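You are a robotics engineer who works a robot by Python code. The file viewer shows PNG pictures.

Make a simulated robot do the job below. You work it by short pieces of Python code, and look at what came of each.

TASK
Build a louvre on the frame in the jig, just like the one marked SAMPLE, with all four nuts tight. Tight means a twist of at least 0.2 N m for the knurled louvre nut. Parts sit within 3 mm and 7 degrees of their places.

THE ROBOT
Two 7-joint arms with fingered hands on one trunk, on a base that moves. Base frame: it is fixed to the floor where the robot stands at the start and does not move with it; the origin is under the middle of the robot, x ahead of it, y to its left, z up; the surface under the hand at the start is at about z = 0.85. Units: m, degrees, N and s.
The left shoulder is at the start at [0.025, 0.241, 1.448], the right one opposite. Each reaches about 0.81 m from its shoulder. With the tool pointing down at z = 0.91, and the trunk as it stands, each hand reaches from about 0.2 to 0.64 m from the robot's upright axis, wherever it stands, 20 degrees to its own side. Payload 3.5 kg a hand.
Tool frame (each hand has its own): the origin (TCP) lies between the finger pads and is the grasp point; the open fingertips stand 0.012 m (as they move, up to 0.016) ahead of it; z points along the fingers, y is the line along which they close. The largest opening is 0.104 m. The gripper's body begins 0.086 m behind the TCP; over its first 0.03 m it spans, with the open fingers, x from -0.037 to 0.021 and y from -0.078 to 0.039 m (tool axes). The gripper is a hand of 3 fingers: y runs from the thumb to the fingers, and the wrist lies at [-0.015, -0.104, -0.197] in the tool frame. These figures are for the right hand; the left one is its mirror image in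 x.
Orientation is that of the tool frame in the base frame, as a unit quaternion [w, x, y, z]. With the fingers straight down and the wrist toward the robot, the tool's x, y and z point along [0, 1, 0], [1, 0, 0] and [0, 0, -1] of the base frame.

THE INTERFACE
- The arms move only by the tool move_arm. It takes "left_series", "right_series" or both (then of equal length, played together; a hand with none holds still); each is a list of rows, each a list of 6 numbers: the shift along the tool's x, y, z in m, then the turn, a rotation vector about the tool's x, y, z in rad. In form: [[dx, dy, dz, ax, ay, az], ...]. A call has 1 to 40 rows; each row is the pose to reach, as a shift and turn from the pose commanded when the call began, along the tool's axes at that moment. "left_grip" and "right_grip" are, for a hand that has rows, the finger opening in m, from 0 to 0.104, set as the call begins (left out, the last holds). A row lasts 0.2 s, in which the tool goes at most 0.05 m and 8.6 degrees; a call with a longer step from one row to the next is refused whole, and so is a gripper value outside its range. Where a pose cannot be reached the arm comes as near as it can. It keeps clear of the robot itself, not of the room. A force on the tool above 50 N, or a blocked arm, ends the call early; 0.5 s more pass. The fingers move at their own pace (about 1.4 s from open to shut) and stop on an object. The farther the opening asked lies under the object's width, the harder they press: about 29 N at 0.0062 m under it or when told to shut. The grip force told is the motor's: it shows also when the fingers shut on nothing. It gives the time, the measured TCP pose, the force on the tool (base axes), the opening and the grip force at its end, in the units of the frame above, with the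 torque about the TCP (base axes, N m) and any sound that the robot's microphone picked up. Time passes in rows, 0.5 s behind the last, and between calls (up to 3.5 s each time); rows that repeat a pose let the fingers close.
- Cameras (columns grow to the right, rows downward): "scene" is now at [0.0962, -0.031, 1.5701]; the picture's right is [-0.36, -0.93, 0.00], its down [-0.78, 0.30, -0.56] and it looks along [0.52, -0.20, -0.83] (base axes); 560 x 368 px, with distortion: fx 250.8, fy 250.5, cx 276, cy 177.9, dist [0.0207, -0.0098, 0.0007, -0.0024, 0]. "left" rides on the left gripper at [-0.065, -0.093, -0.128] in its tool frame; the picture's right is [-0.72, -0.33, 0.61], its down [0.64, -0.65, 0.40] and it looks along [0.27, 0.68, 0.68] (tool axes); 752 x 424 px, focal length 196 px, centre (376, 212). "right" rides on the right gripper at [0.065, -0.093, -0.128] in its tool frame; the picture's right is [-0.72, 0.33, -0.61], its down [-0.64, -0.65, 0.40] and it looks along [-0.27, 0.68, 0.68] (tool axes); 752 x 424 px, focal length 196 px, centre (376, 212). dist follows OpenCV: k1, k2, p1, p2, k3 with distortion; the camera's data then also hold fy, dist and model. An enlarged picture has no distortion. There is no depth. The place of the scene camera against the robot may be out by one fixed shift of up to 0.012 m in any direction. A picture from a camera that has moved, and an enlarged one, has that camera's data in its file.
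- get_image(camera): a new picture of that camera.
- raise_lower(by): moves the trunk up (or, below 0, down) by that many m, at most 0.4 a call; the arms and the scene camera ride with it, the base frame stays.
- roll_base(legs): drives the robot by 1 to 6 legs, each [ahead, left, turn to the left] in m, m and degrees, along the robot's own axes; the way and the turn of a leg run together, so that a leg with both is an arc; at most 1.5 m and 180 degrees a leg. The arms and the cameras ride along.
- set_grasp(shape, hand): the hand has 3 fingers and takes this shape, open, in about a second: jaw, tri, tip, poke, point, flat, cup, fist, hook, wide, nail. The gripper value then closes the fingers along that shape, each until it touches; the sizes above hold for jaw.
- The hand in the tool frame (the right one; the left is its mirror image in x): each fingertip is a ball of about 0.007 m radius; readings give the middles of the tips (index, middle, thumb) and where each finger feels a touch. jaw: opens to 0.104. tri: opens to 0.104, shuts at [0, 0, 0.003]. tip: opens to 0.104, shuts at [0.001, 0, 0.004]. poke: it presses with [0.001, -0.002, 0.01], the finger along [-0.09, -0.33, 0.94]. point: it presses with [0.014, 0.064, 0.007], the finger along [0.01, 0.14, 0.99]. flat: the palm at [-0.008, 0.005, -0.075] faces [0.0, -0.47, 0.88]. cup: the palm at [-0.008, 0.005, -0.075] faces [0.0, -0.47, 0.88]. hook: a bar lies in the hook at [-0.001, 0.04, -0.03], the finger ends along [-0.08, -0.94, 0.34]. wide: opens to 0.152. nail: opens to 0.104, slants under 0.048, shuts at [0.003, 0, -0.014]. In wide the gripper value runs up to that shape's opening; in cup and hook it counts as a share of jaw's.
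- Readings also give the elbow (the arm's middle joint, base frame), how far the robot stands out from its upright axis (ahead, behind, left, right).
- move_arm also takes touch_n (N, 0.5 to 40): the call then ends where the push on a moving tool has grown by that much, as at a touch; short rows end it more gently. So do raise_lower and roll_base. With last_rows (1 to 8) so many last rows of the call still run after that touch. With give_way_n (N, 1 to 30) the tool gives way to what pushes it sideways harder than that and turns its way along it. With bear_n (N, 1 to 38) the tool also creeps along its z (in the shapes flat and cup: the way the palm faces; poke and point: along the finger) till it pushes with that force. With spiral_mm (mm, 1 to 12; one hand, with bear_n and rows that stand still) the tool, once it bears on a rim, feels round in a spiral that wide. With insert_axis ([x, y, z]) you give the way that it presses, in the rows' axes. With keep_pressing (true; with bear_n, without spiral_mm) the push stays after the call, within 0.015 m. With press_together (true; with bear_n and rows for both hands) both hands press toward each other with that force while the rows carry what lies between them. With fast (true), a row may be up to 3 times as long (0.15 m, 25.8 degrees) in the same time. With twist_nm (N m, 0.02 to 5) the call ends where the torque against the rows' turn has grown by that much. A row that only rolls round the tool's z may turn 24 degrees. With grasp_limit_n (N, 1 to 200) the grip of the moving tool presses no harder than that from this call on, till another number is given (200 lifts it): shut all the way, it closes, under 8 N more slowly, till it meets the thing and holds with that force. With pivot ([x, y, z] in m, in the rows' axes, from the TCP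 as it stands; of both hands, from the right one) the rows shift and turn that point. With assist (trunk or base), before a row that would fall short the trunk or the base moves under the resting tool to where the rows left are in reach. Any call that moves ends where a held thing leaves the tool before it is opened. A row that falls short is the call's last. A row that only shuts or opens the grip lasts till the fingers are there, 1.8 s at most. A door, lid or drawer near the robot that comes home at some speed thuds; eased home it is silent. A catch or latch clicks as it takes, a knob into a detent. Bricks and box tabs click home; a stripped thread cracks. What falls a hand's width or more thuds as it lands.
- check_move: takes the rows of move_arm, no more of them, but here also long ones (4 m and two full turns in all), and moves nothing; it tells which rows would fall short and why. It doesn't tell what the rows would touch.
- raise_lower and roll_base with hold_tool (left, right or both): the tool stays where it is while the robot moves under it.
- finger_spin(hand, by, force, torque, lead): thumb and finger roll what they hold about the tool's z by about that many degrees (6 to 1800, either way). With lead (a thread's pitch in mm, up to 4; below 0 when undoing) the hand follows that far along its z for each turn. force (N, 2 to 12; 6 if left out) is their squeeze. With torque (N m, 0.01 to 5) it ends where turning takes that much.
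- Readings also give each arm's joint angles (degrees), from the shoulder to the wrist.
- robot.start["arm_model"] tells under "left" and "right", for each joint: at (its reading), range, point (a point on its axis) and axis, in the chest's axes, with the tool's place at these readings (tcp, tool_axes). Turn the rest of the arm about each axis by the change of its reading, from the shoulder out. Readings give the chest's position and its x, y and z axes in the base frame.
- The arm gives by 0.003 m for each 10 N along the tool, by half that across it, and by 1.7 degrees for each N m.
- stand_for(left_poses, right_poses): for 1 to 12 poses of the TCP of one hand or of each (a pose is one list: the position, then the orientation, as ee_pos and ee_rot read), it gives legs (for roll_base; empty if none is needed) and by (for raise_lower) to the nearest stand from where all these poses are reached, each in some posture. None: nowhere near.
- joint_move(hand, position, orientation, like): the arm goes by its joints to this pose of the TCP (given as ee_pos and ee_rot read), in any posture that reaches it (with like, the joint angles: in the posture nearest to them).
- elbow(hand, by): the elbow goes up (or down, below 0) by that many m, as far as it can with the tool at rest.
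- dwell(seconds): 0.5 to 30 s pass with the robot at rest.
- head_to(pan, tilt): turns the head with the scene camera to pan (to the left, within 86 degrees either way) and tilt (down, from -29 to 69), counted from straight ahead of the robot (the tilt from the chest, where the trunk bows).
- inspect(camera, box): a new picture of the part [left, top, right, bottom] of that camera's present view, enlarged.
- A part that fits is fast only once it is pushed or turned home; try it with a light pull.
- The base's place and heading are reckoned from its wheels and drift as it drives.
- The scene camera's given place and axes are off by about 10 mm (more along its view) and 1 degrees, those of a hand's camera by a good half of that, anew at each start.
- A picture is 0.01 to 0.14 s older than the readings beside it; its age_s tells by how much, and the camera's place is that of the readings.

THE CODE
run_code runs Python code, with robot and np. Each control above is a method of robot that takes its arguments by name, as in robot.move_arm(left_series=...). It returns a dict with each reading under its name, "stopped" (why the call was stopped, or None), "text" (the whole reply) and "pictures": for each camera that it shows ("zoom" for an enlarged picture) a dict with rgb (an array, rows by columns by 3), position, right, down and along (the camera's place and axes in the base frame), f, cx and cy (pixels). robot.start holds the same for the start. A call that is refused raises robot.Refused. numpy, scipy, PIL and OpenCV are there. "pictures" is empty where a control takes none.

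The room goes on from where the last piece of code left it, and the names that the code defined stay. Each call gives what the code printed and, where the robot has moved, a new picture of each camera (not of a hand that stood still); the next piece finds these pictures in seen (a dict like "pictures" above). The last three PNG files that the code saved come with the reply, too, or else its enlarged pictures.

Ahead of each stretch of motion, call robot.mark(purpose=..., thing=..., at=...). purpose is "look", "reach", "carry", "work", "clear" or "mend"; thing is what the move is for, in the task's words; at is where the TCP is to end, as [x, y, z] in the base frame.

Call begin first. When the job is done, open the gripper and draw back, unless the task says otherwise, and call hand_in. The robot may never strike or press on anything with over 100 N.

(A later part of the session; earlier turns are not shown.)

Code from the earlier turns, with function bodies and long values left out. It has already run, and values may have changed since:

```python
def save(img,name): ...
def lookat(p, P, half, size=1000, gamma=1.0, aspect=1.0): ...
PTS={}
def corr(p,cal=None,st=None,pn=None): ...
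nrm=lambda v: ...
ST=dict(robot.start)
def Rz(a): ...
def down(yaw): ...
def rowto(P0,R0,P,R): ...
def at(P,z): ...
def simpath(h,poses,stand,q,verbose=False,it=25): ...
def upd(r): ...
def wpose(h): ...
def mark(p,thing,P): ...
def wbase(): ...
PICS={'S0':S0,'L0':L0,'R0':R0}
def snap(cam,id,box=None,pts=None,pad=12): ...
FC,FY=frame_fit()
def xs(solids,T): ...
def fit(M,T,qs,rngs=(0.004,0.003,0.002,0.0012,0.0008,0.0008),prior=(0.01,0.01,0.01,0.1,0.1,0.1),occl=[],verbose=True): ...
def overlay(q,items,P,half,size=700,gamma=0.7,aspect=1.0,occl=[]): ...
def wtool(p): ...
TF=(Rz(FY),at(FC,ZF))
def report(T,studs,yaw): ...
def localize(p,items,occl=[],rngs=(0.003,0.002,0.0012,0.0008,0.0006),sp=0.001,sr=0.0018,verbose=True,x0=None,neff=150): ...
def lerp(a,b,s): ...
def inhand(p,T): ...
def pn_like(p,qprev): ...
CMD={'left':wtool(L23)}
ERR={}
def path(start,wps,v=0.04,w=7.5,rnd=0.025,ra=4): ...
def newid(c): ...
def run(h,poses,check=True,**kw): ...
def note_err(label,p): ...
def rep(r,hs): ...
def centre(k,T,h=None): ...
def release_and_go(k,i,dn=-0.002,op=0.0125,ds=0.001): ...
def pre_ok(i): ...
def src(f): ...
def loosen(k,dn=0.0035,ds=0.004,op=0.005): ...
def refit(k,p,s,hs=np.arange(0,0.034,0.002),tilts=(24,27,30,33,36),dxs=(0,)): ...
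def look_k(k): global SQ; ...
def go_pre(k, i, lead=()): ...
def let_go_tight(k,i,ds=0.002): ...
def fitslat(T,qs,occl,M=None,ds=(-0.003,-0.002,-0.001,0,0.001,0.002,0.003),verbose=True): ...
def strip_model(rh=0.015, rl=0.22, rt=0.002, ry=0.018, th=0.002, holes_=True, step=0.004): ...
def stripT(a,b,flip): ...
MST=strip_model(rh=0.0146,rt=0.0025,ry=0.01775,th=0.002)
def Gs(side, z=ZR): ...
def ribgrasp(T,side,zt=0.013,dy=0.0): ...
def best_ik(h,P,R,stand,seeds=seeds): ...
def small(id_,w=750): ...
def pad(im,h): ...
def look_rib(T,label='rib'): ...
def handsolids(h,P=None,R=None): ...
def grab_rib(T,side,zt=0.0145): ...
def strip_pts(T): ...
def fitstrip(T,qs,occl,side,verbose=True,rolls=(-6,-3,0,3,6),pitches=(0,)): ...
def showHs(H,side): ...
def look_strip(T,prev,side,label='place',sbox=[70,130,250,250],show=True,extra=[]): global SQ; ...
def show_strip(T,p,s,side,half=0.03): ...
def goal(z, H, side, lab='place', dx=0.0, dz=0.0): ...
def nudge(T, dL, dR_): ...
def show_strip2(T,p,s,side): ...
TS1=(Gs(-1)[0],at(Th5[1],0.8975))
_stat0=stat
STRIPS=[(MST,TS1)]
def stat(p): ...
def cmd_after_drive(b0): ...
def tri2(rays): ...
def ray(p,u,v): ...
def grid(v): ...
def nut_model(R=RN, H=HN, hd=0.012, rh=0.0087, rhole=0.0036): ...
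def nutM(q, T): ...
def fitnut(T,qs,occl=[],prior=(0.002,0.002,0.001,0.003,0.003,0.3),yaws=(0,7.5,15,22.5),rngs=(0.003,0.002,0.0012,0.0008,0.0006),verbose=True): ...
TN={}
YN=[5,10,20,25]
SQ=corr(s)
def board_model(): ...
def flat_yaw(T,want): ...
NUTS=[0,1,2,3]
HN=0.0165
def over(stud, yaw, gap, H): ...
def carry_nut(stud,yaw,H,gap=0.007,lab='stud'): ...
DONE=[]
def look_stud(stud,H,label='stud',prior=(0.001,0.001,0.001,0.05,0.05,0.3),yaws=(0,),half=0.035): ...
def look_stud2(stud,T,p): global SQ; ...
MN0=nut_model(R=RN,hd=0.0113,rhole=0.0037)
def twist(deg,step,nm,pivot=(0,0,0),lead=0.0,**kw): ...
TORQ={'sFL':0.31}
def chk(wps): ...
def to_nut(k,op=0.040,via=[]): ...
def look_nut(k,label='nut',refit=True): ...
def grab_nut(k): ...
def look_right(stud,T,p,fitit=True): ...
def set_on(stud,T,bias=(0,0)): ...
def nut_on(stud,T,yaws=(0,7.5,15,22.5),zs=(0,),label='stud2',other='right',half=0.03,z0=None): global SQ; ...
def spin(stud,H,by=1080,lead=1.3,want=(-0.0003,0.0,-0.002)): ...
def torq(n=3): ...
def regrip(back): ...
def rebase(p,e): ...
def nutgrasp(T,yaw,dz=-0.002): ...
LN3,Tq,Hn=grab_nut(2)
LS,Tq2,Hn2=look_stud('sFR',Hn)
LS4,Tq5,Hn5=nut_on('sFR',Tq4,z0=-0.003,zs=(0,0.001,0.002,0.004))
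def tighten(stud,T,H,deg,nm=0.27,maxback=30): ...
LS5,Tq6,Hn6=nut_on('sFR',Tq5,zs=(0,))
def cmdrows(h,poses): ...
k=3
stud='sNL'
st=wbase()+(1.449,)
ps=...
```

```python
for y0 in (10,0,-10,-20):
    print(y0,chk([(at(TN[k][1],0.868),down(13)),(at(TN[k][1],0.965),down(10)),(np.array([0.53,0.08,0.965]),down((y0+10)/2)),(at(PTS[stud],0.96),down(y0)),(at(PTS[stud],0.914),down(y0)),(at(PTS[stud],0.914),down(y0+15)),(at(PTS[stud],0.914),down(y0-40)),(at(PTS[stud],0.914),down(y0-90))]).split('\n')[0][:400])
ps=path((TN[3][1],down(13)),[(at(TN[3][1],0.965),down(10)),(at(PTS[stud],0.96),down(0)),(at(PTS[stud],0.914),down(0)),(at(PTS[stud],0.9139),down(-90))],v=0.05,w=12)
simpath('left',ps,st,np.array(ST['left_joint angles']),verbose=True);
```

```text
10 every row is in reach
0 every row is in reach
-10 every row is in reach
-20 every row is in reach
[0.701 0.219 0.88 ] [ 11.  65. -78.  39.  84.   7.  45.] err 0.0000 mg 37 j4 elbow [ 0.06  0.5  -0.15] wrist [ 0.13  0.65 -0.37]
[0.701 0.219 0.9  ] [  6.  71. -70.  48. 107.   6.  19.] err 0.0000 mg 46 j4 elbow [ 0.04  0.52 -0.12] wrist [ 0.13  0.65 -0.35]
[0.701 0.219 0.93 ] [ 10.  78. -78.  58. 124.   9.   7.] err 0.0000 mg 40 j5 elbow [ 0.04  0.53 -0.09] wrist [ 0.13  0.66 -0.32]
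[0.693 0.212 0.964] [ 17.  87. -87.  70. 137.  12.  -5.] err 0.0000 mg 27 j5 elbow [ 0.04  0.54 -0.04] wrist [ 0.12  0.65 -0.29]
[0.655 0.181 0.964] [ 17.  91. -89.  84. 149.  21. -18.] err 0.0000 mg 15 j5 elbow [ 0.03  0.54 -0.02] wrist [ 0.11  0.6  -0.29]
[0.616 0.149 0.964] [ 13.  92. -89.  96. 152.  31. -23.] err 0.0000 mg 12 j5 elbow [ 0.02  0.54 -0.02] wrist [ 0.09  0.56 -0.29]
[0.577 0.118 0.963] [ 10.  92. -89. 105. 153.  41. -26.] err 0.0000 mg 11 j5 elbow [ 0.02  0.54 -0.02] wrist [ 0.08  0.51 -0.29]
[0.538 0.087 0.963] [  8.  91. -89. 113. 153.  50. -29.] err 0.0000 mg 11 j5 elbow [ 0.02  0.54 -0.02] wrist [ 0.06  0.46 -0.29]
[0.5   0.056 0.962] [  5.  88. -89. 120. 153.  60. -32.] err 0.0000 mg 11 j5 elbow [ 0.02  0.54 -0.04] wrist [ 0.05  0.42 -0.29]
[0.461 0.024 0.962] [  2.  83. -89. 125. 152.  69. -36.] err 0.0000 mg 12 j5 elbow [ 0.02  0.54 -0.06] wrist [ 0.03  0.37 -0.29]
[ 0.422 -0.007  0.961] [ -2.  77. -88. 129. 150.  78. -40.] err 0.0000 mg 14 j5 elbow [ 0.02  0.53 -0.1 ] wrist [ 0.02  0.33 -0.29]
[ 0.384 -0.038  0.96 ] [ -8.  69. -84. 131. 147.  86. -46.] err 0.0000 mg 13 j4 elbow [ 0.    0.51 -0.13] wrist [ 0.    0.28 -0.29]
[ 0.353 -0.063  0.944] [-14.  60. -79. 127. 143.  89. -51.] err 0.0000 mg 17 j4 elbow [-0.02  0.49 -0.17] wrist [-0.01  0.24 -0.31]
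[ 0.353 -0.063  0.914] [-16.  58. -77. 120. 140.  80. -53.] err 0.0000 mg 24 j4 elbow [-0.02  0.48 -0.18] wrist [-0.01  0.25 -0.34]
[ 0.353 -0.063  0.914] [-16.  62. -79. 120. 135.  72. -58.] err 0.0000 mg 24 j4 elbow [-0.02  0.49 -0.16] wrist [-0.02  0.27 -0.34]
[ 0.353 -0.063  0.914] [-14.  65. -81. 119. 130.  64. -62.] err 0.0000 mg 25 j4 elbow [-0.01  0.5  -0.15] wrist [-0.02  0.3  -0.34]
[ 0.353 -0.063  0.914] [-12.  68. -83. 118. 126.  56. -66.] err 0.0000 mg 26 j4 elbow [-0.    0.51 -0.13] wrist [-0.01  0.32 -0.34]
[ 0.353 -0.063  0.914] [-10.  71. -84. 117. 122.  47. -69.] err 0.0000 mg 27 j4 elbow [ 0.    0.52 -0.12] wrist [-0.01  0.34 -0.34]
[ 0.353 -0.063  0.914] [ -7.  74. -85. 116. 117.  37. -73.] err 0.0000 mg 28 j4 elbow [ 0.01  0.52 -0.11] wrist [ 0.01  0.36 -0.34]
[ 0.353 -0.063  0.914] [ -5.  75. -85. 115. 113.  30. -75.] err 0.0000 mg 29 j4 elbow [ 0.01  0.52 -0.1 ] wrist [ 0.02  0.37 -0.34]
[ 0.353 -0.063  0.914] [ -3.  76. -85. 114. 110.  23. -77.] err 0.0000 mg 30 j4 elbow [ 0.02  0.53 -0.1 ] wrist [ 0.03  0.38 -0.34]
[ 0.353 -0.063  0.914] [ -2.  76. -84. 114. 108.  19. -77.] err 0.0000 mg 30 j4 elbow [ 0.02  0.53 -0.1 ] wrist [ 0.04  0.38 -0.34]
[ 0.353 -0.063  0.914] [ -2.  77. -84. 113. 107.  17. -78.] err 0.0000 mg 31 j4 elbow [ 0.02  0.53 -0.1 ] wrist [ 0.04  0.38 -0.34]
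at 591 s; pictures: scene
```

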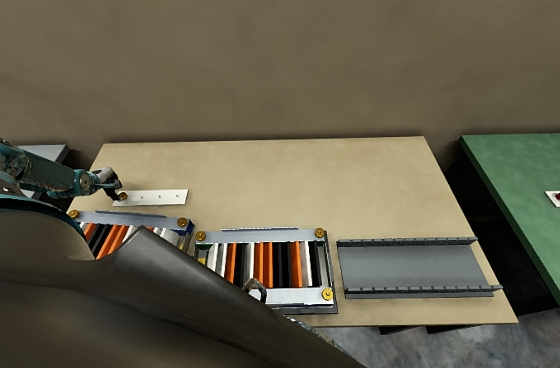

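```python
def nutgrasp(T,yaw,dz=-0.0015): R=down(yaw); return T[1]+[0,0,dz]-R@[0.0,0.0,0],R
LN3,Tq,Hn=grab_nut(3)
ERR['stud']=(np.array([0.003,-0.001,0.002]),ERR['stud'][1])
carry_nut('sNL',-10,Hn,gap=0.008)
LS,Tq2,Hn2=look_stud('sNL',Hn); RS,Tq2b=look_right('sNL',Tq2,LS)
```

```text
t 592.0 stopped: None
  left [0.7006 0.2191 0.8681] yaw 13.5 F [-0.9, -0.3, -0.1] T [-0.02, -0.02, -0.02] w 0.0345 g 0.1 touch None
t 593.8 stopped: None
  left [0.7005 0.2191 0.8678] yaw 13.5 F [0.13, 0.11, 0.22] T [0.0, 0.01, -0.01] w 0.018 g 16.0 touch [[-0.0008, 0.0103, 0.004], None, [0.0002, -0.0143, 0.003]]
[[-0.0012, 0.0149, 0.0037], [0.009, -0.0027, -0.0551], [-0.0004, -0.0193, 0.003]]
Traceback (most recent call last):
  File "code190", line 2, in <module>
    LN3,Tq,Hn=grab_nut(3)
              ~~~~~~~~^^^
  File "code170", line 5, in grab_nut
    t=ST['left_touch']; assert t and t[0] and t[2] and ST['left_width']>0.018
                               ^^^^^^^^^^^^^^^^^^^^^^^^^^^^^^^^^^^^^^^^^^^^^^
AssertionError
at 594 s; pictures: scene, left
```

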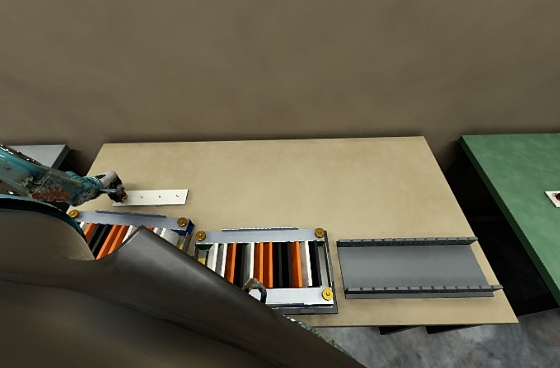

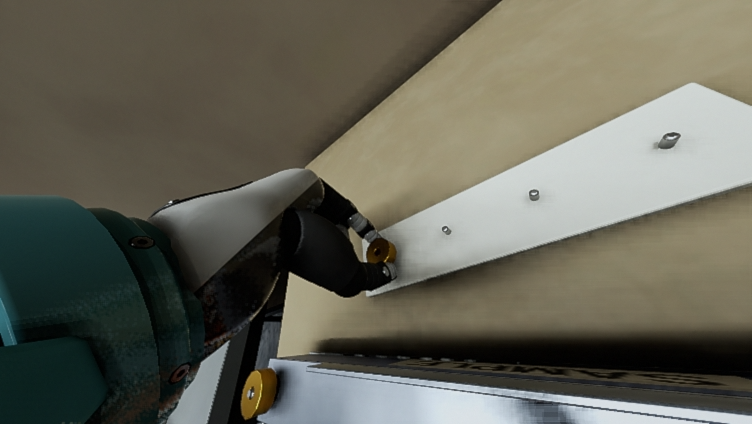

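```python
t=ST['left_touch']; LN3=look_nut(3,'nutg',refit=False); Pt,Rt=wtool(LN3)
Tq=fitnut(TN[3],[corr(LN3)],occl=handsolids('left',Pt,Rt)[:1],yaws=(0,),prior=(0.002,0.002,0.00002,0.05,0.05,0.3)); Hn=inhand(LN3,Tq)
print('in hand',(Hn[1]*1000).round(2),'touch middle',((np.array(t[0])+t[2])*500).round(1)); NUTS.remove(3)
assert np.abs(Hn[1]).max()<0.005
ERR['stud']=(np.array([0.003,-0.001,0.002]),ERR['stud'][1])
carry_nut('sNL',-10,Hn,gap=0.008)
LS,Tq2,Hn2=look_stud('sNL',Hn); RS,Tq2b=look_right('sNL',Tq2,LS)
```

```text
L206 loc n 141 inl 0.93 [ 2.09  0.33 -3.05] [-0.003  0.058  0.016]
err nutg [1.03 2.53 2.34] [0.08 0.08 0.41]
tips rel. nut (tool axes) [[0.7, 15.9, 6.6], [1.5, -18.3, 5.9]]
nut [59] [0.701  0.2183 0.8698] [-0.6  1.1 -7.4]
in hand [-2.07 -1.26 -2.85] touch middle [-0.3 -2.   3.5]
23 rows
t 598.7 stopped: None
  left [ 0.3523 -0.0619  0.9426] yaw -9.9 F [0.7, -0.5, -1.2] T [0.01, 0.0, -0.01] w 0.0181 g 16.5 touch [[-0.001, 0.012, 0.0036], None, [-0.0012, -0.013, 0.0027]]
[1.5, 62.8, -100.3, 127.0, 139.5, 89.1, -49.1] [[-0.0012, 0.0149, 0.0037], [0.0091, -0.0025, -0.057], [-0.0027, -0.0174, 0.0028]]
L207 loc n 2725 inl 0.58 [ 0.52  0.41 -0.45] [ 0.021  0.077 -0.115]
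err stud [ 2.07 -0.47  4.15] [0.11 0.04 0.41]
nut [57] [ 0.352  -0.0639  0.9458] [ -1.6   0.3 -28.1]
in hand [-3.23 -1.02 -2.93] tilt (world) [1.  1.2] bottom - tip [-1.21 -1.01 10.23] top - tip [-0.91 -0.66 26.73]
touch middle [-1.1 -0.5  3.2]
R208 loc n 3986 inl 0.82 [ 0.74  0.25 -2.49] [ 0.082 -0.054 -0.181]
two views: bottom - tip [-0.8  -0.98  9.89]
azimuth 68.5
at 599 s; pictures: scene, left, b.png, c.png
```

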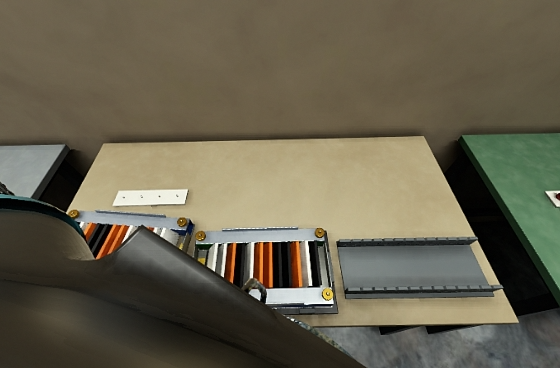

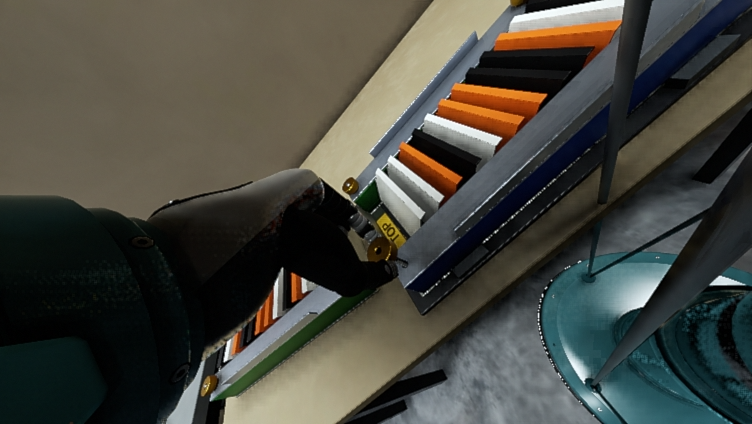

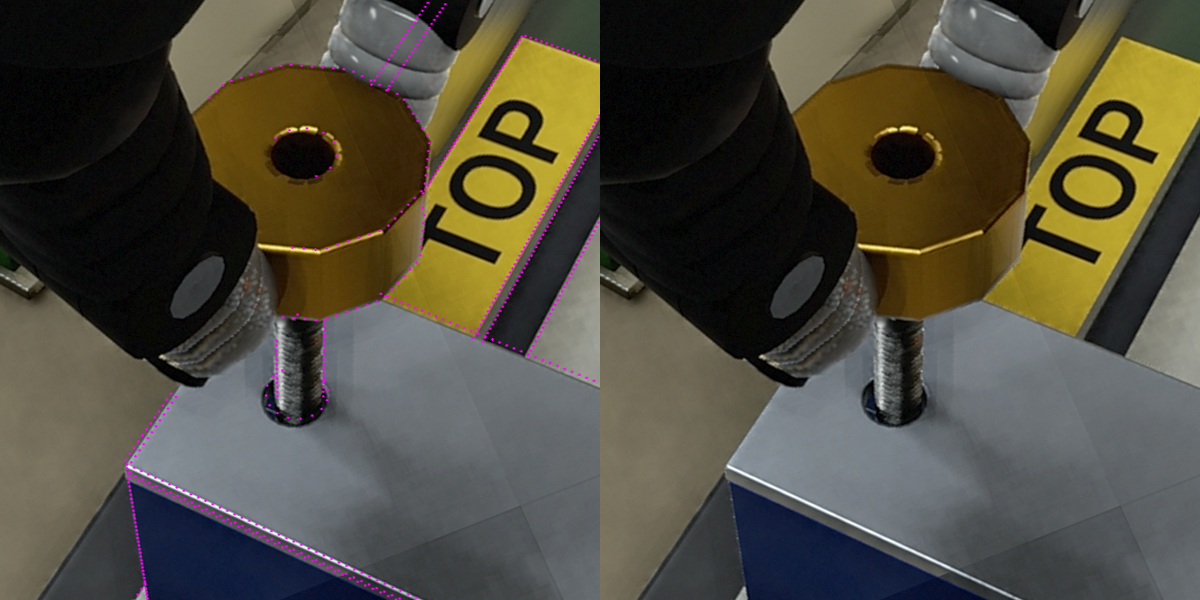

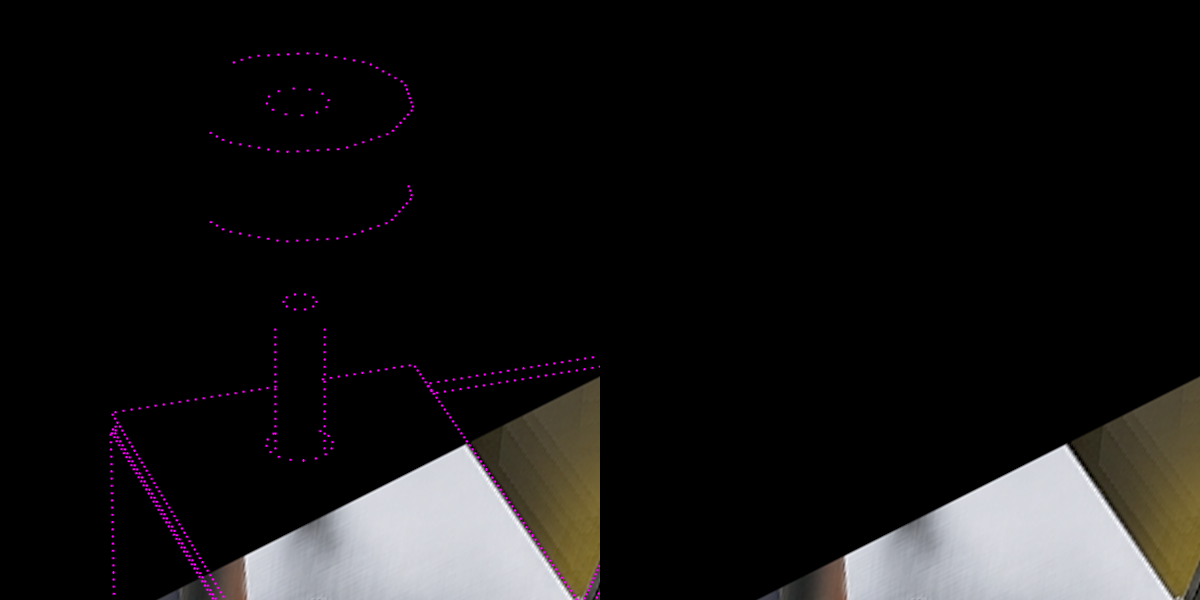

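```python
r=set_on('sNL',Tq2b,bias=(0.0001,0.0))
LS3,Tq4,Hn4=nut_on('sNL',Tq2b,yaws=(0,),z0=0.001,zs=(-0.001,0,0.002,0.005),other=None)
```

```text
t 600.4 stopped: stopped in row 6 (left hand): the force on the tool changed by as much as was asked; the commanded pose now lies on the row's line, as far along as the tool got
  left [ 0.3543 -0.0615  0.9327] yaw -9.9 F [0.2, 0.1, 1.2] T [0.02, -0.02, 0.03] w 0.0181 g 16.7 touch [[-0.0014, 0.0117, 0.004], None, [-0.0004, -0.0134, 0.0032]]
[[-0.0012, 0.0149, 0.0037], [0.0091, -0.0025, -0.057], [-0.0027, -0.0174, 0.0028]] None
L209 loc n 2532 inl 0.58 [ 1.14  2.38 -0.74] [ 0.041  0.075 -0.051]
command reset
err stud2 [ 2.07 -0.47  4.15] [ 0.1  -0.    0.45]
score 23 top - tip [ 0.   -0.17  6.02] turn mod 30 26.8 in hand [-3.81 -1.87  6.85]
at 600 s; pictures: scene, left, b.png
```

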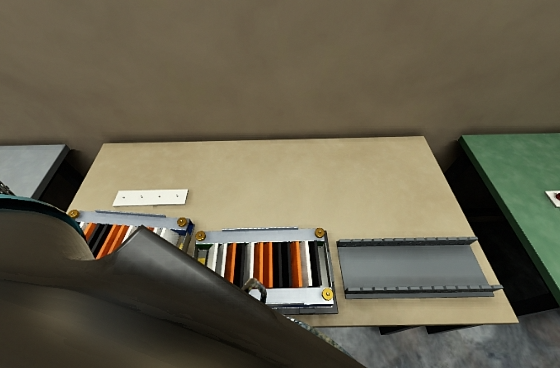

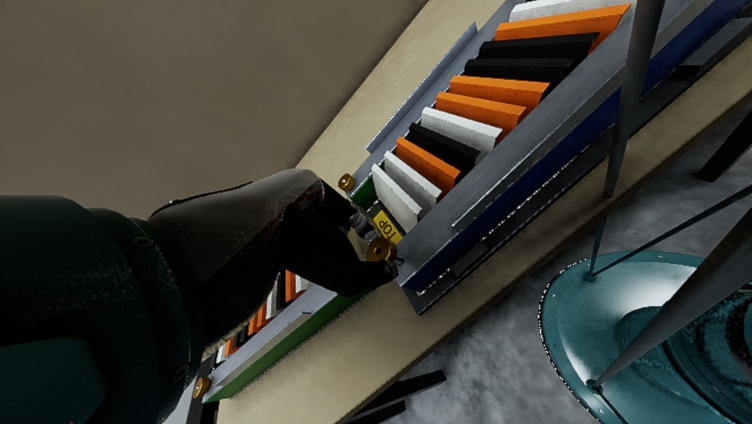

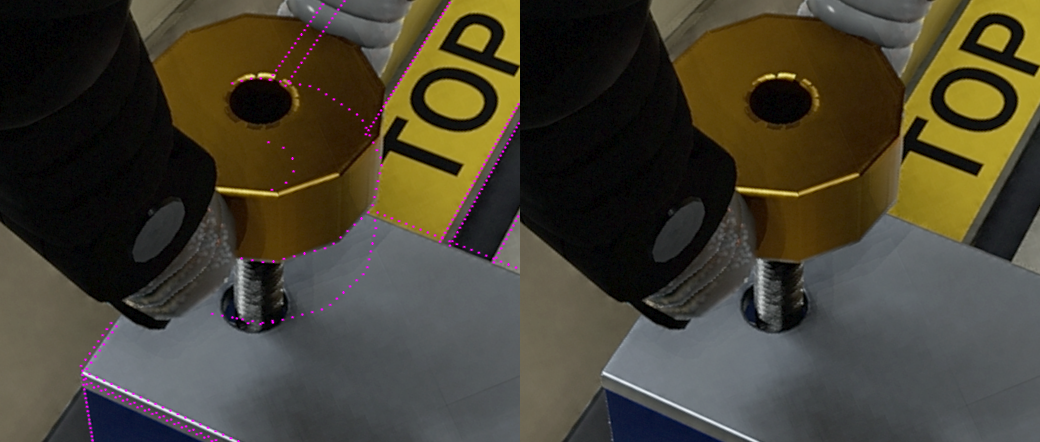

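```python
ids=['L160','L162','L164','L166','L169','L171','L131','L133','S135']
ims=[]
for i in ids:
    q=corr(PICS[i]); ims.append(overlay(q,stat(PICS[i]),PTS['sNL']+[0,0,-0.012],0.03,460))
    print(i,q['position'].round(3),np.degrees(np.arctan2(*(PTS['sNL']-q['position'])[1::-1])).round(1))
save(np.vstack([np.hstack(ims[j:j+3]) for j in (0,3,6)]),'b.png')
```

```text
L160 [ 0.401 -0.027  1.073] -142.8
L162 [ 0.401 -0.024  1.057] -140.9
L164 [ 0.401 -0.024  1.049] -140.9
L166 [ 0.402 -0.025  1.047] -142.3
L169 [0.496 0.044 1.049] -143.3
L171 [0.543 0.038 1.05 ] -152.0
L131 [ 0.201 -0.288  1.044] 56.0
L133 [ 0.2   -0.286  1.028] 55.6
S135 [ 0.13  -0.693  1.476] 70.5
at 600 s; pictures: b.png
```

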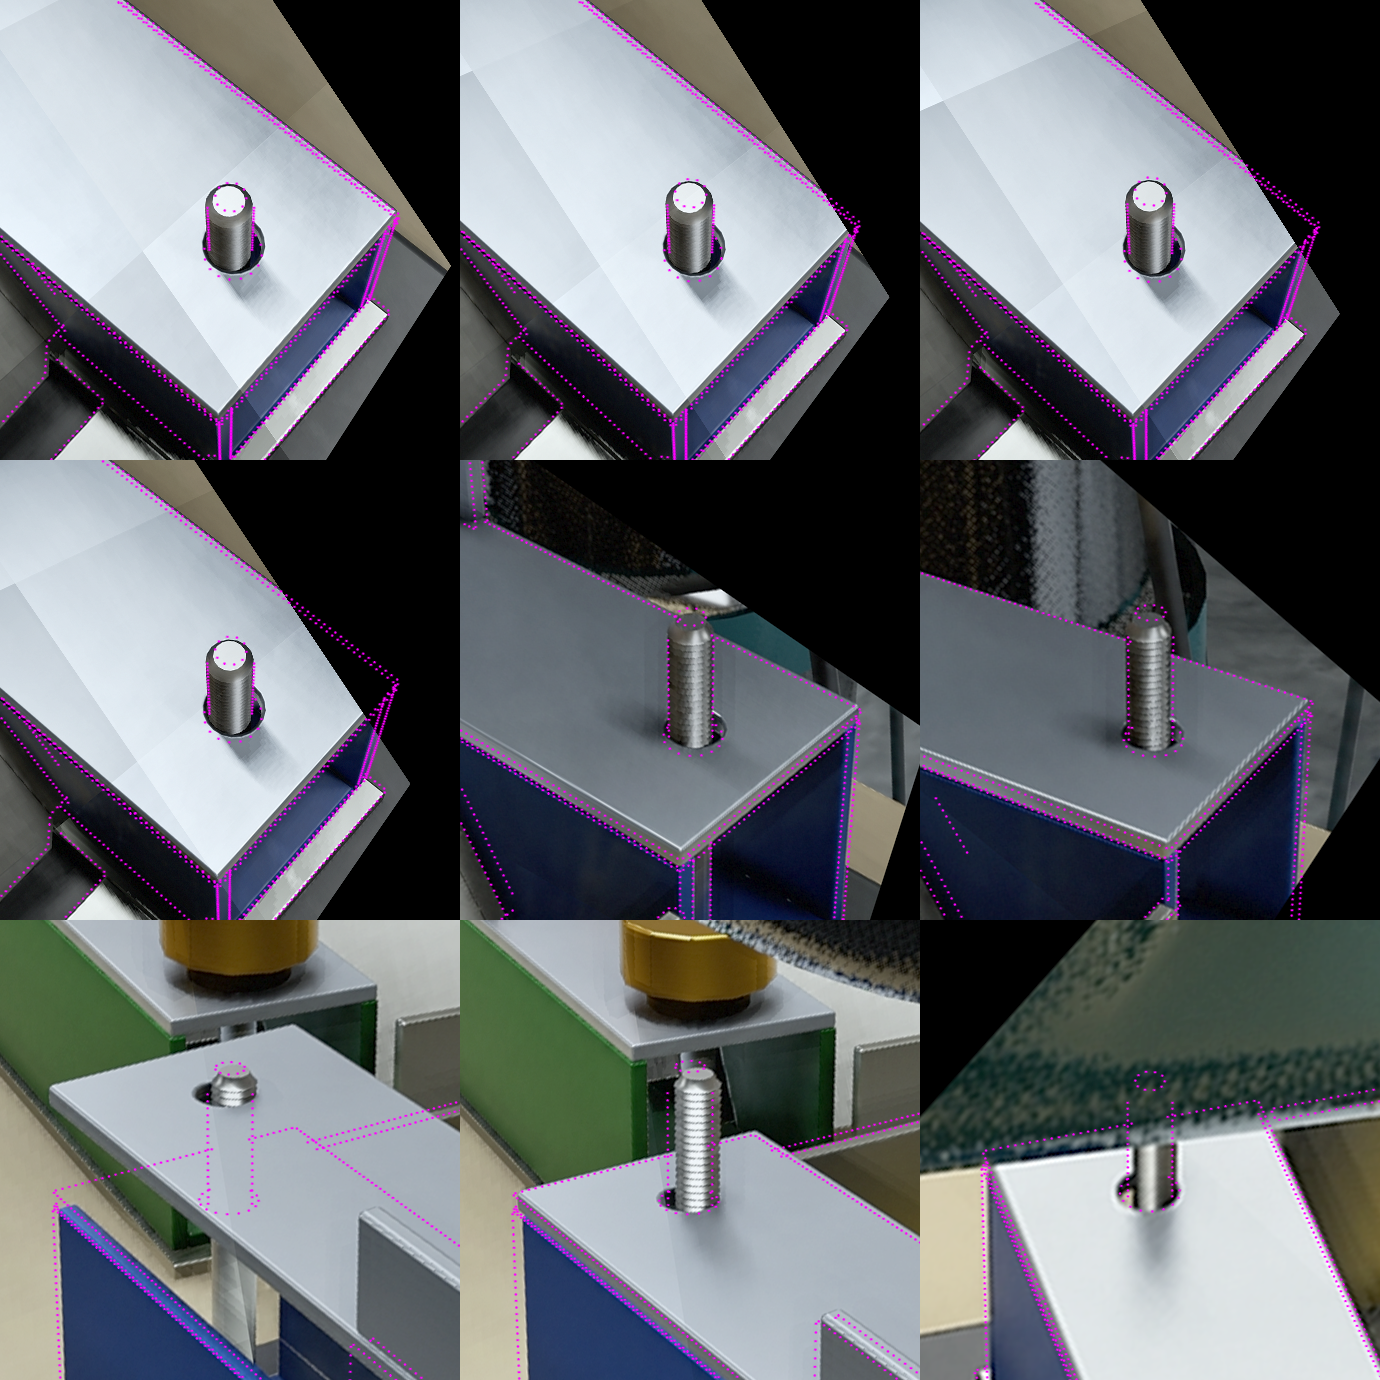

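```python
qs=[corr(PICS[i]) for i in ['L160','L162','L164','L166','L169','L197','L199','L201','R198','R202','S157']]
oc=sum([xs(M['solids'],T) for M,T in _stat0(PICS['L160'])+DONE],[])
TS1n=fit(MST,TS1,qs,rngs=(0.0015,0.001,0.0007,0.0006),prior=(0.001,0.001,0.001,0.01,0.01,0.01),occl=oc); report(TS1n,('sNL','sNR'),FY+180)
STRIPS[0]=(MST,TS1n)
for p in (LS,LS3):
    Pt,Rt=wtool(p); T=(Rt@Hn2[0],Pt+Rt@Hn2[1]); occ=handsolids('left',Pt,Rt)+xs(MN0['solids'],T)
    localize(p,stat(p)+DONE,occ,rngs=(0.003,0.002,0.0012,0.0008,0.0006,0.0006),neff=400); Pt,Rt=wtool(p); T=(Rt@Hn2[0],Pt+Rt@Hn2[1])
    T=fitnut(T,[corr(p)],occl=handsolids('left',Pt,Rt)[:1],yaws=(0,),prior=(0.001,0.001,0.001,0.05,0.05,0.3),rngs=(0.002,0.0012,0.0008,0.0006))
    bot=T[1]-T[0][:,2]*HN; print('bottom - tip',((bot-PTS['sNL'])*1000).round(2),'in hand',(inhand(p,T)[1]*1000).round(2),'tool',Pt)
Tq3=T; q=corr(LS3); d=nrm(bot-q['position']); print('ray',d)
save(np.hstack([overlay(q,[(MN0,T)]+stat(LS3),PTS['sNL']+[0,0,-0.008],0.035,750,occl=handsolids('left',Pt,Rt)[:1]),lookat(q,PTS['sNL']+[0,0,-0.008],0.035,750,0.55)['rgb']]),'b.png')
```

```text
fit n [398, 318, 283, 266, 336, 93, 77, 76, 407, 409, 281] inl 0.69 d [-0.3  -0.52  0.32] [ 0.    0.67 -0.05] sd [0.01 0.01 0.01] [0.01 0.03 0.  ]
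holes - studs (mm) [array([ -0.08,  -0.03, -21.37]), array([ -0.34,   0.03, -21.  ])] angles [ 0.04 -0.67 -0.05]
L207 loc n 2728 inl 0.62 [ 0.96  0.52 -0.21] [ 0.036  0.152 -0.177]
nut [57] [ 0.3522 -0.0639  0.946 ] [ -1.6   0.4 -28.3]
bottom - tip [-0.98 -1.03 10.42] in hand [-3.27 -1.08 -3.01] tool [ 0.3539 -0.0608  0.943 ]
L209 loc n 2573 inl 0.62 [ 1.41  2.61 -0.63] [ 0.027  0.118 -0.114]
nut [57] [ 0.3542 -0.0628  0.9346] [ -1.   -0.5 -28.2]
bottom - tip [ 1.26  0.11 -0.96] in hand [-3.08 -0.68 -2.62] tool [ 0.3554 -0.0599  0.932 ]
ray [ 0.5746  0.2525 -0.7785]
at 600 s; pictures: b.png
```

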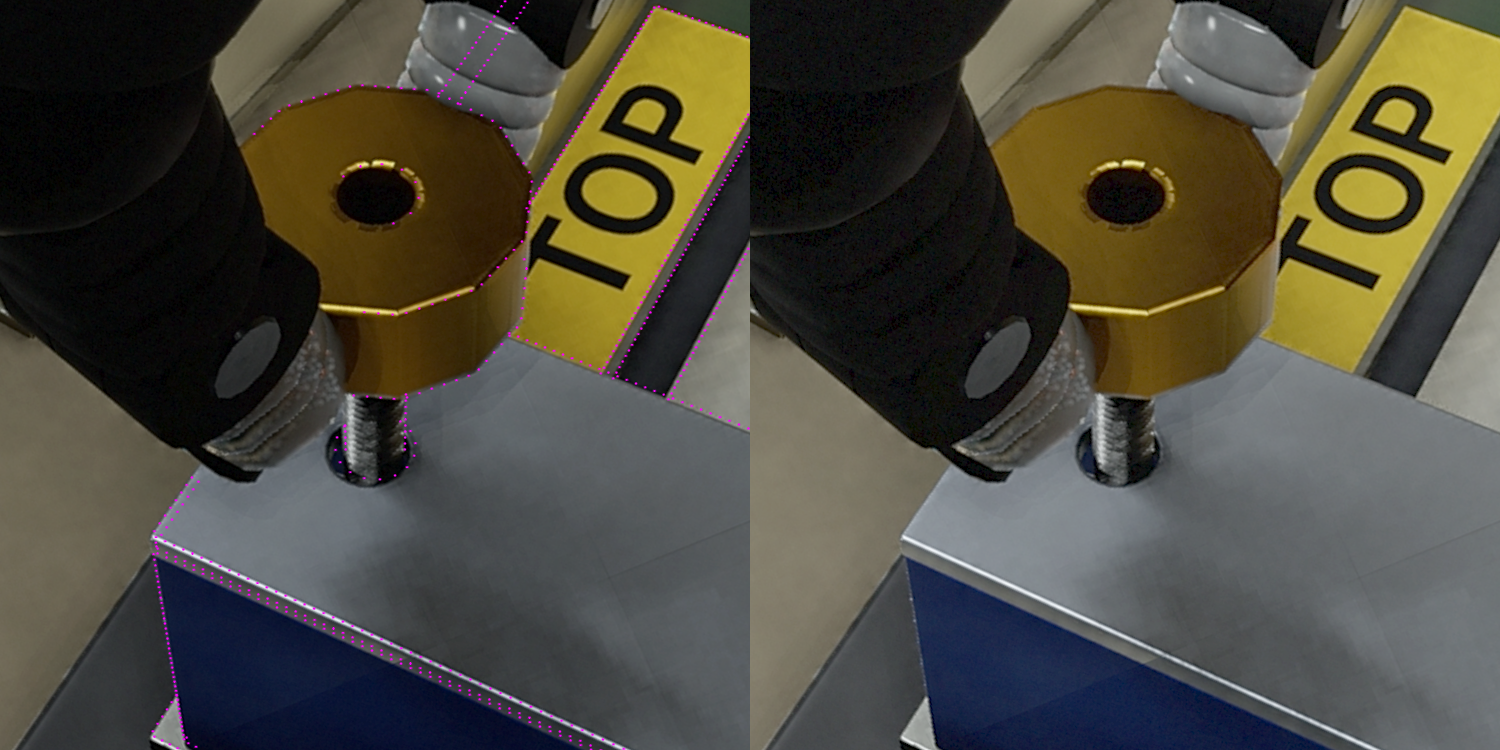

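```python
mark('mend','nut',PTS['sNL']+[0,0,0.0])
note_err('stud2',LS3); Pc,Rc=CMD['left']; dxy=np.array([-0.0013,-0.0002,0])
ds=[-0.0003,0.0,0.0012,0.003,0.006,0.009,0.0115,0.0127,0.0139,0.0149,0.0159]
r=run('left',[(Pc+dxy*(0.6 if i==0 else 1)+[0,0,-d],Rc) for i,d in enumerate(ds)],touch_n=2.5); print(ST['left_fingertips'])
zt=wpose('left')[0][2]-0.9327; print('went down',zt)
LS3b,Tq4,Hn4=nut_on('sNL',Tq3,yaws=(0,),z0=0.0157+zt,zs=(-0.001,0,0.001),other=None)
```

```text
err stud2 [ 2.29 -0.39  4.17] [0.09 0.04 0.39]
t 603.2 stopped: stopped in row 11 (left hand): the force on the tool changed by as much as was asked; the commanded pose now lies on the row's line, as far along as the tool got
  left [ 0.3517 -0.0613  0.9192] yaw -9.9 F [-1.4, -1.4, 1.7] T [-0.03, 0.03, 0.01] w 0.0181 g 16.6 touch [[-0.0016, 0.012, 0.0044], None, [-0.0011, -0.0133, 0.0026]]
[[-0.0012, 0.0149, 0.0037], [0.0091, -0.0025, -0.057], [-0.0016, -0.018, 0.0029]]
went down -0.013500000000000068
L210 loc n 2413 inl 0.59 [ 0.1   0.21 -0.72] [ 0.081  0.081 -0.077]
command reset
err stud2 [ 2.29 -0.39  4.17] [0.14 0.02 0.39]
score 50 top - tip [-0.    0.    1.16] turn mod 30 0.2 in hand [-2.91 -0.6  -2.56]
at 603 s; pictures: scene, left, b.png
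```

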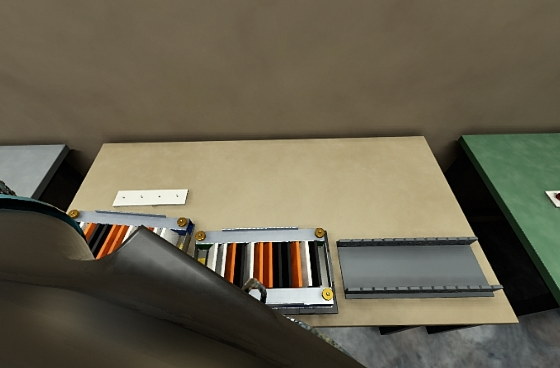

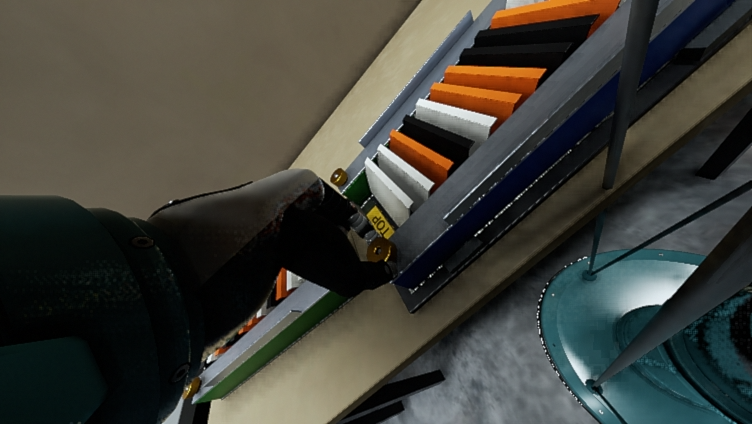

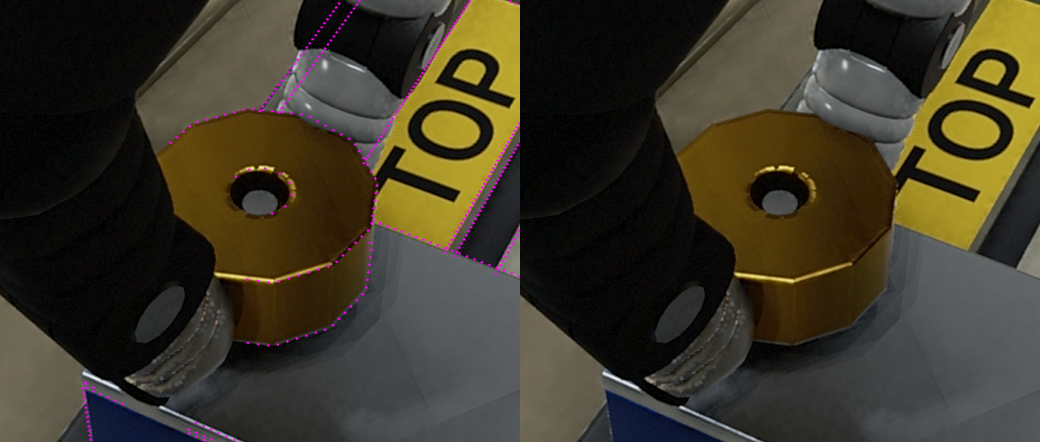

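```python
r=spin('sNL',Hn4,lead=1.15,want=(-0.0005,0.0,-0.0026))
LS4,Tq5,Hn5=nut_on('sNL',Tq4,z0=-0.003,zs=(0,0.001,0.002,0.004),other=None)
```

```text
t 603.7 stopped: None
  left [ 0.3515 -0.0618  0.9191] yaw -9.9 F [2.1, 1.5, 0.7] T [0.02, -0.03, 0.01] w 0.0181 g 16.1 touch [[-0.0015, 0.0121, 0.0043], None, [-0.0012, -0.0138, 0.0028]]
t 659.1 stopped: None
  left [ 0.3521 -0.0634  0.9155] yaw -9.9 F [-0.1, 0.1, 0.4] T [0.0, 0.06, 0.04] w 0.0262 g 0.1 touch None
  | fingers rolled: 1078.0
  | strokes: 28
, tilt: [30.0, 54.0]
fingers rolled: 1078.0
strokes: 28
None
L211 loc n 2379 inl 0.61 [ 1.16  1.18 -0.33] [ 0.091  0.017 -0.018]
command reset
err stud2 [ 2.29 -0.39  4.17] [ 0.14 -0.01  0.39]
score 56 top - tip [-0.    0.03 -2.97] turn mod 30 0.8 in hand [-1.2   0.05 -1.66]
at 659 s; pictures: scene, left, b.png
```

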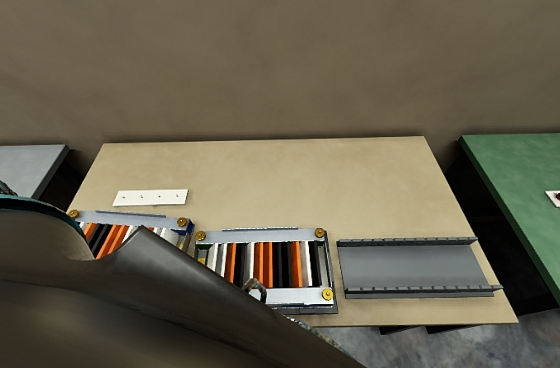

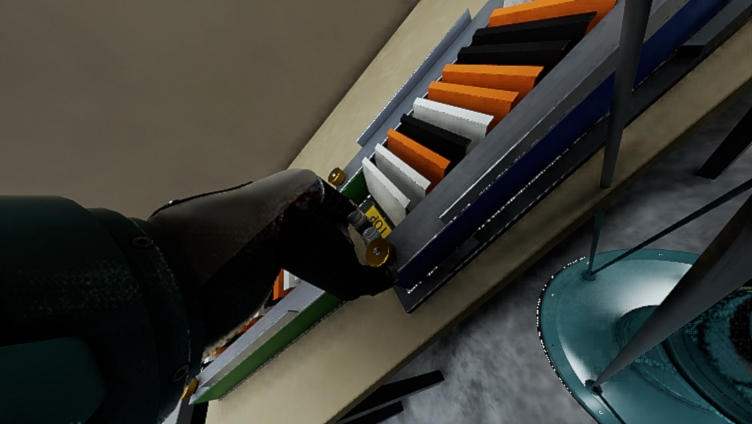

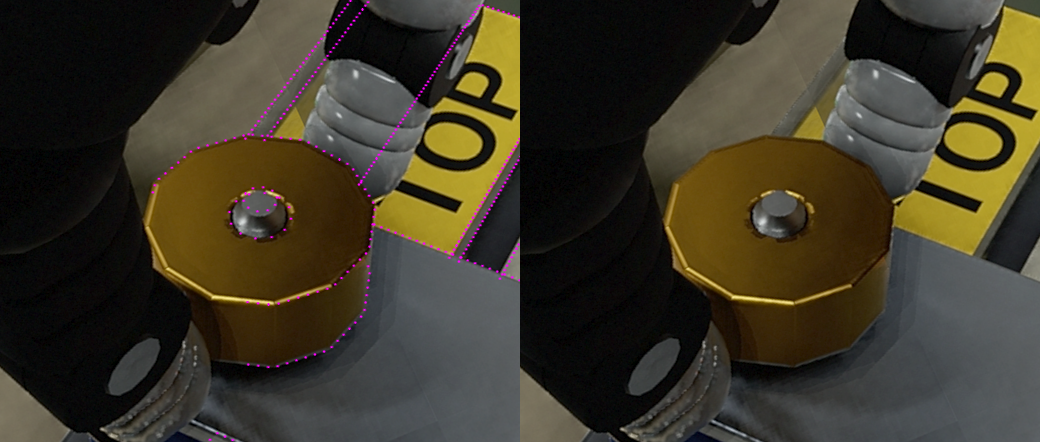

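```python
r=tighten('sNL',Tq5,Hn5,92)
print(torq(2),ST['left_touch'],ST['left_wrist_force'],ST['left_joint angles'])
LS5,Tq6,Hn6=nut_on('sNL',Tq5,zs=(0,),other=None)
```

```text
yaw -10.0 back 5.8
t 659.8 stopped: None
  left [ 0.3509 -0.0635  0.9149] yaw -4.6 F [-0.5, 0.7, 0.5] T [-0.04, 0.02, 0.02] w 0.0268 g 0.1 touch None
t 661.8 stopped: None
  left [ 0.3513 -0.0639  0.9145] yaw -4.6 F [0.16, -0.36, 0.19] T [-0.04, 0.04, -0.06] w 0.0166 g 29.1 touch [[-0.0002, 0.013, 0.004], None, [-0.0002, -0.013, 0.0028]]
[[-0.0011, 0.0159, 0.0042], [0.0079, -0.0028, -0.0584], [0.0017, -0.0179, 0.0029]]
t 668.3 stopped: stopped in row 19 (left hand): the torque grew by the amount asked; the commanded pose is now the measured one
  left [ 0.3509 -0.0632  0.9144] yaw -76.5 F [-1.3, 0.3, -0.1] T [-0.07, -0.07, 0.21] w 0.0164 g 29.4 touch [[-0.0003, 0.0127, 0.0044], None, [-0.0007, -0.013, 0.003]]
turned 71.9 tips [[0.0, 0.0159, 0.005], [0.008, -0.0028, -0.0588], [-0.0019, -0.0172, 0.003]] sound None
torque [[-0.08, -0.02, 0.24], [0.0, -0.02, 0.26]]
0.25 [[0.0001, 0.0128, 0.0041], None, [-0.0003, -0.0122, 0.0029]] [-1.0, -0.3, -0.3] [13.7, 75.0, -107.5, 116.0, 112.2, 36.9, -73.4]
L212 loc n 2042 inl 0.61 [ 2.82  1.22 -0.47] [ 0.055 -0.081 -0.036]
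command reset
err stud2 [ 2.29 -0.39  4.17] [ 0.08 -0.51 -0.03]
score 40 top - tip [-0.69 -0.   -2.11] turn mod 30 10.0 in hand [ 0.18 -0.26 -2.77]
at 669 s; pictures: scene, left, b.png
```

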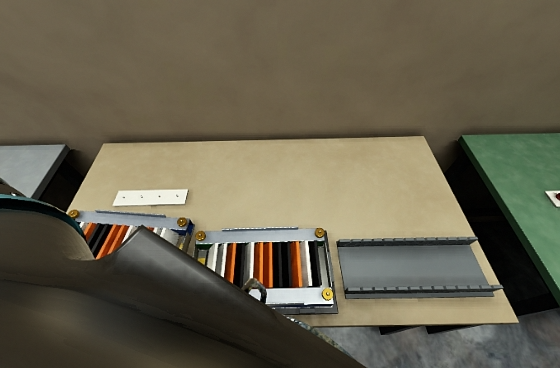

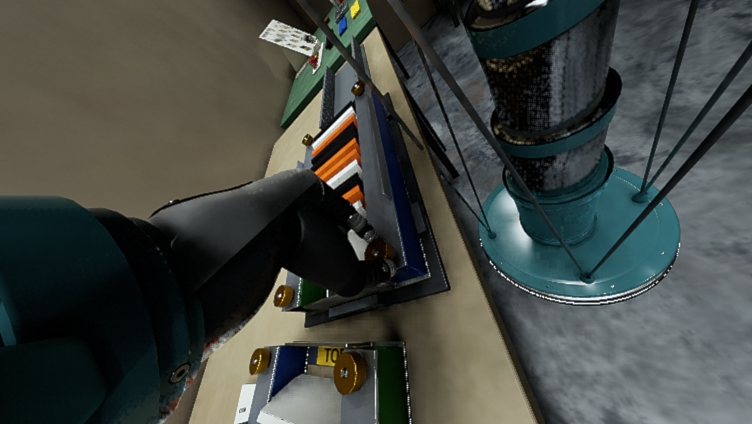

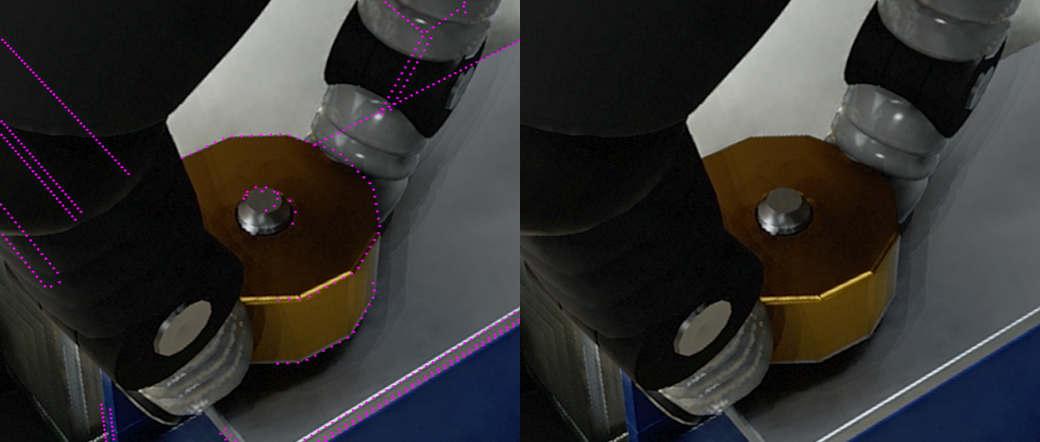

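```python
r=twist(10,2,0.09,pivot=(0.0,0.0,0))
print(torq(2),ST['left_touch'],ST['left_wrist_force'],ST['left_joint angles'])
LS6,Tq7,Hn7=nut_on('sNL',Tq6,zs=(0,),other=None)
```

```text
t 671.3 stopped: None
  left [ 0.351  -0.0631  0.9144] yaw -86.2 F [-0.3, 0.1, 0.3] T [-0.08, 0.01, 0.37] w 0.0167 g 29.1 touch [[-0.0005, 0.0131, 0.0045], None, [0.0001, -0.0121, 0.0032]]
turned 9.7 tips [[0.0, 0.0159, 0.005], [0.008, -0.0028, -0.0588], [-0.0004, -0.0169, 0.0033]] sound None
torque [[-0.07, -0.04, 0.33], [-0.05, -0.07, 0.33]]
0.33 [[-0.0005, 0.0124, 0.0045], None, [0.0004, -0.0118, 0.003]] [0.0, 0.6, -0.6] [16.1, 76.4, -107.3, 115.2, 108.5, 28.5, -76.2]
L213 loc n 1821 inl 0.70 [ 1.44 -0.23  0.  ] [ 0.001 -0.048 -0.052]
command reset
err stud2 [ 2.29 -0.39  4.17] [-0.04 -0.51  0.25]
score 38 top - tip [-0.07 -0.01 -2.56] turn mod 30 1.4 in hand [ 0.31 -0.09 -2.45]
at 672 s; pictures: scene, left, b.png
```

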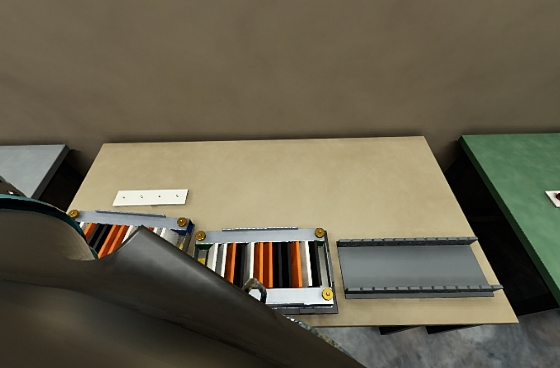

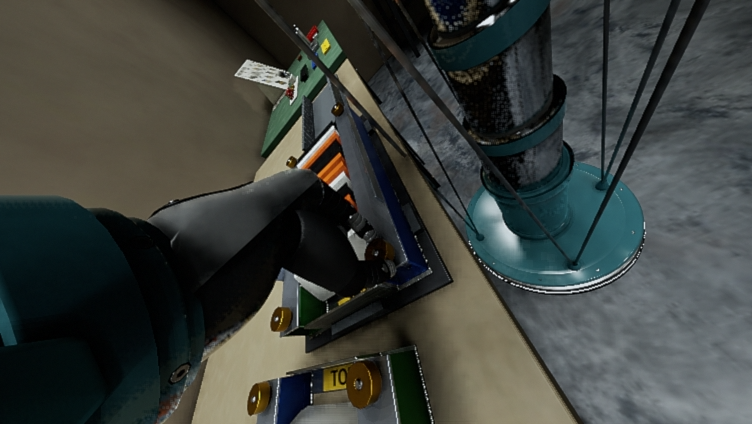

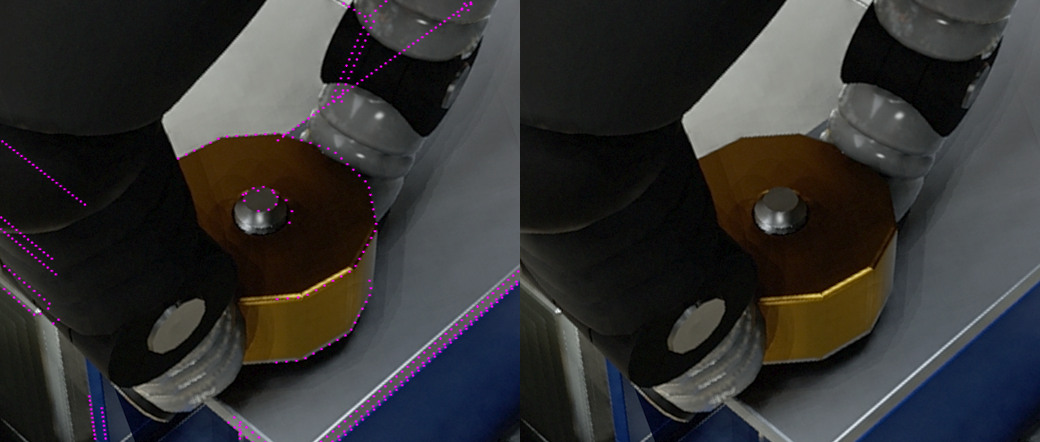

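```python
DONE.append((MN0,(Tq7[0],at(PTS['sNL'],0.9163)))); TORQ['sNL']=0.34
Pc,Rc=CMD['left']; a=(Pc+[0,0,0.001],Rc); end=(np.array([0.52,0.05,1.07]),down(-62))
poses=[a,a]+path(a,[(a[0]+[0,0,0.035],Rc),(a[0]+[0.04,0.03,0.075],down(-78)),end],v=0.035,rnd=0.03,ra=4)
mark('clear','nut',end[0])
r=run('left',poses,left_grip=0.045); print(ST['left_joint angles'])
LF=snap('left',newid('L'),[150,0,752,424]); SFin=snap('scene',newid('S'),[60,175,360,325]); 
localize(LF,stat(LF)+DONE,handsolids('left'),rngs=(0.004,0.003,0.002,0.0012,0.0008,0.0006)); localize(SFin,stat(SFin)+DONE,handsolids('left'),x0=pn_like(SFin,SQ),sp=0.0015)
save(lookat(corr(LF),TF[1]+[0,0.03,0.03],0.2,1300,0.7,0.9)['rgb'],'b.png')
save(lookat(corr(SFin),TF[1]+[0.04,0.12,0.03],0.38,1500,0.8,0.65)['rgb'],'c.png')
```

```text
t 675.4 stopped: None
  left [0.5202 0.0494 1.077 ] yaw -62.6 F [-1.0, 0.6, -0.3] T [0.01, -0.04, 0.02] w 0.0448 g 0.1 touch None
[8.5, 115.2, -84.6, 118.3, 59.3, 24.4, 6.5]
L214 loc n 3954 inl 0.66 [ 2.12  0.21 -1.72] [ 0.06  -0.068 -0.05 ]
S215 loc n 3516 inl 0.83 [-0.02  0.69  0.44] [ 0.054 -0.042 -0.12 ]
at 675 s; pictures: scene, left, b.png, c.png
```

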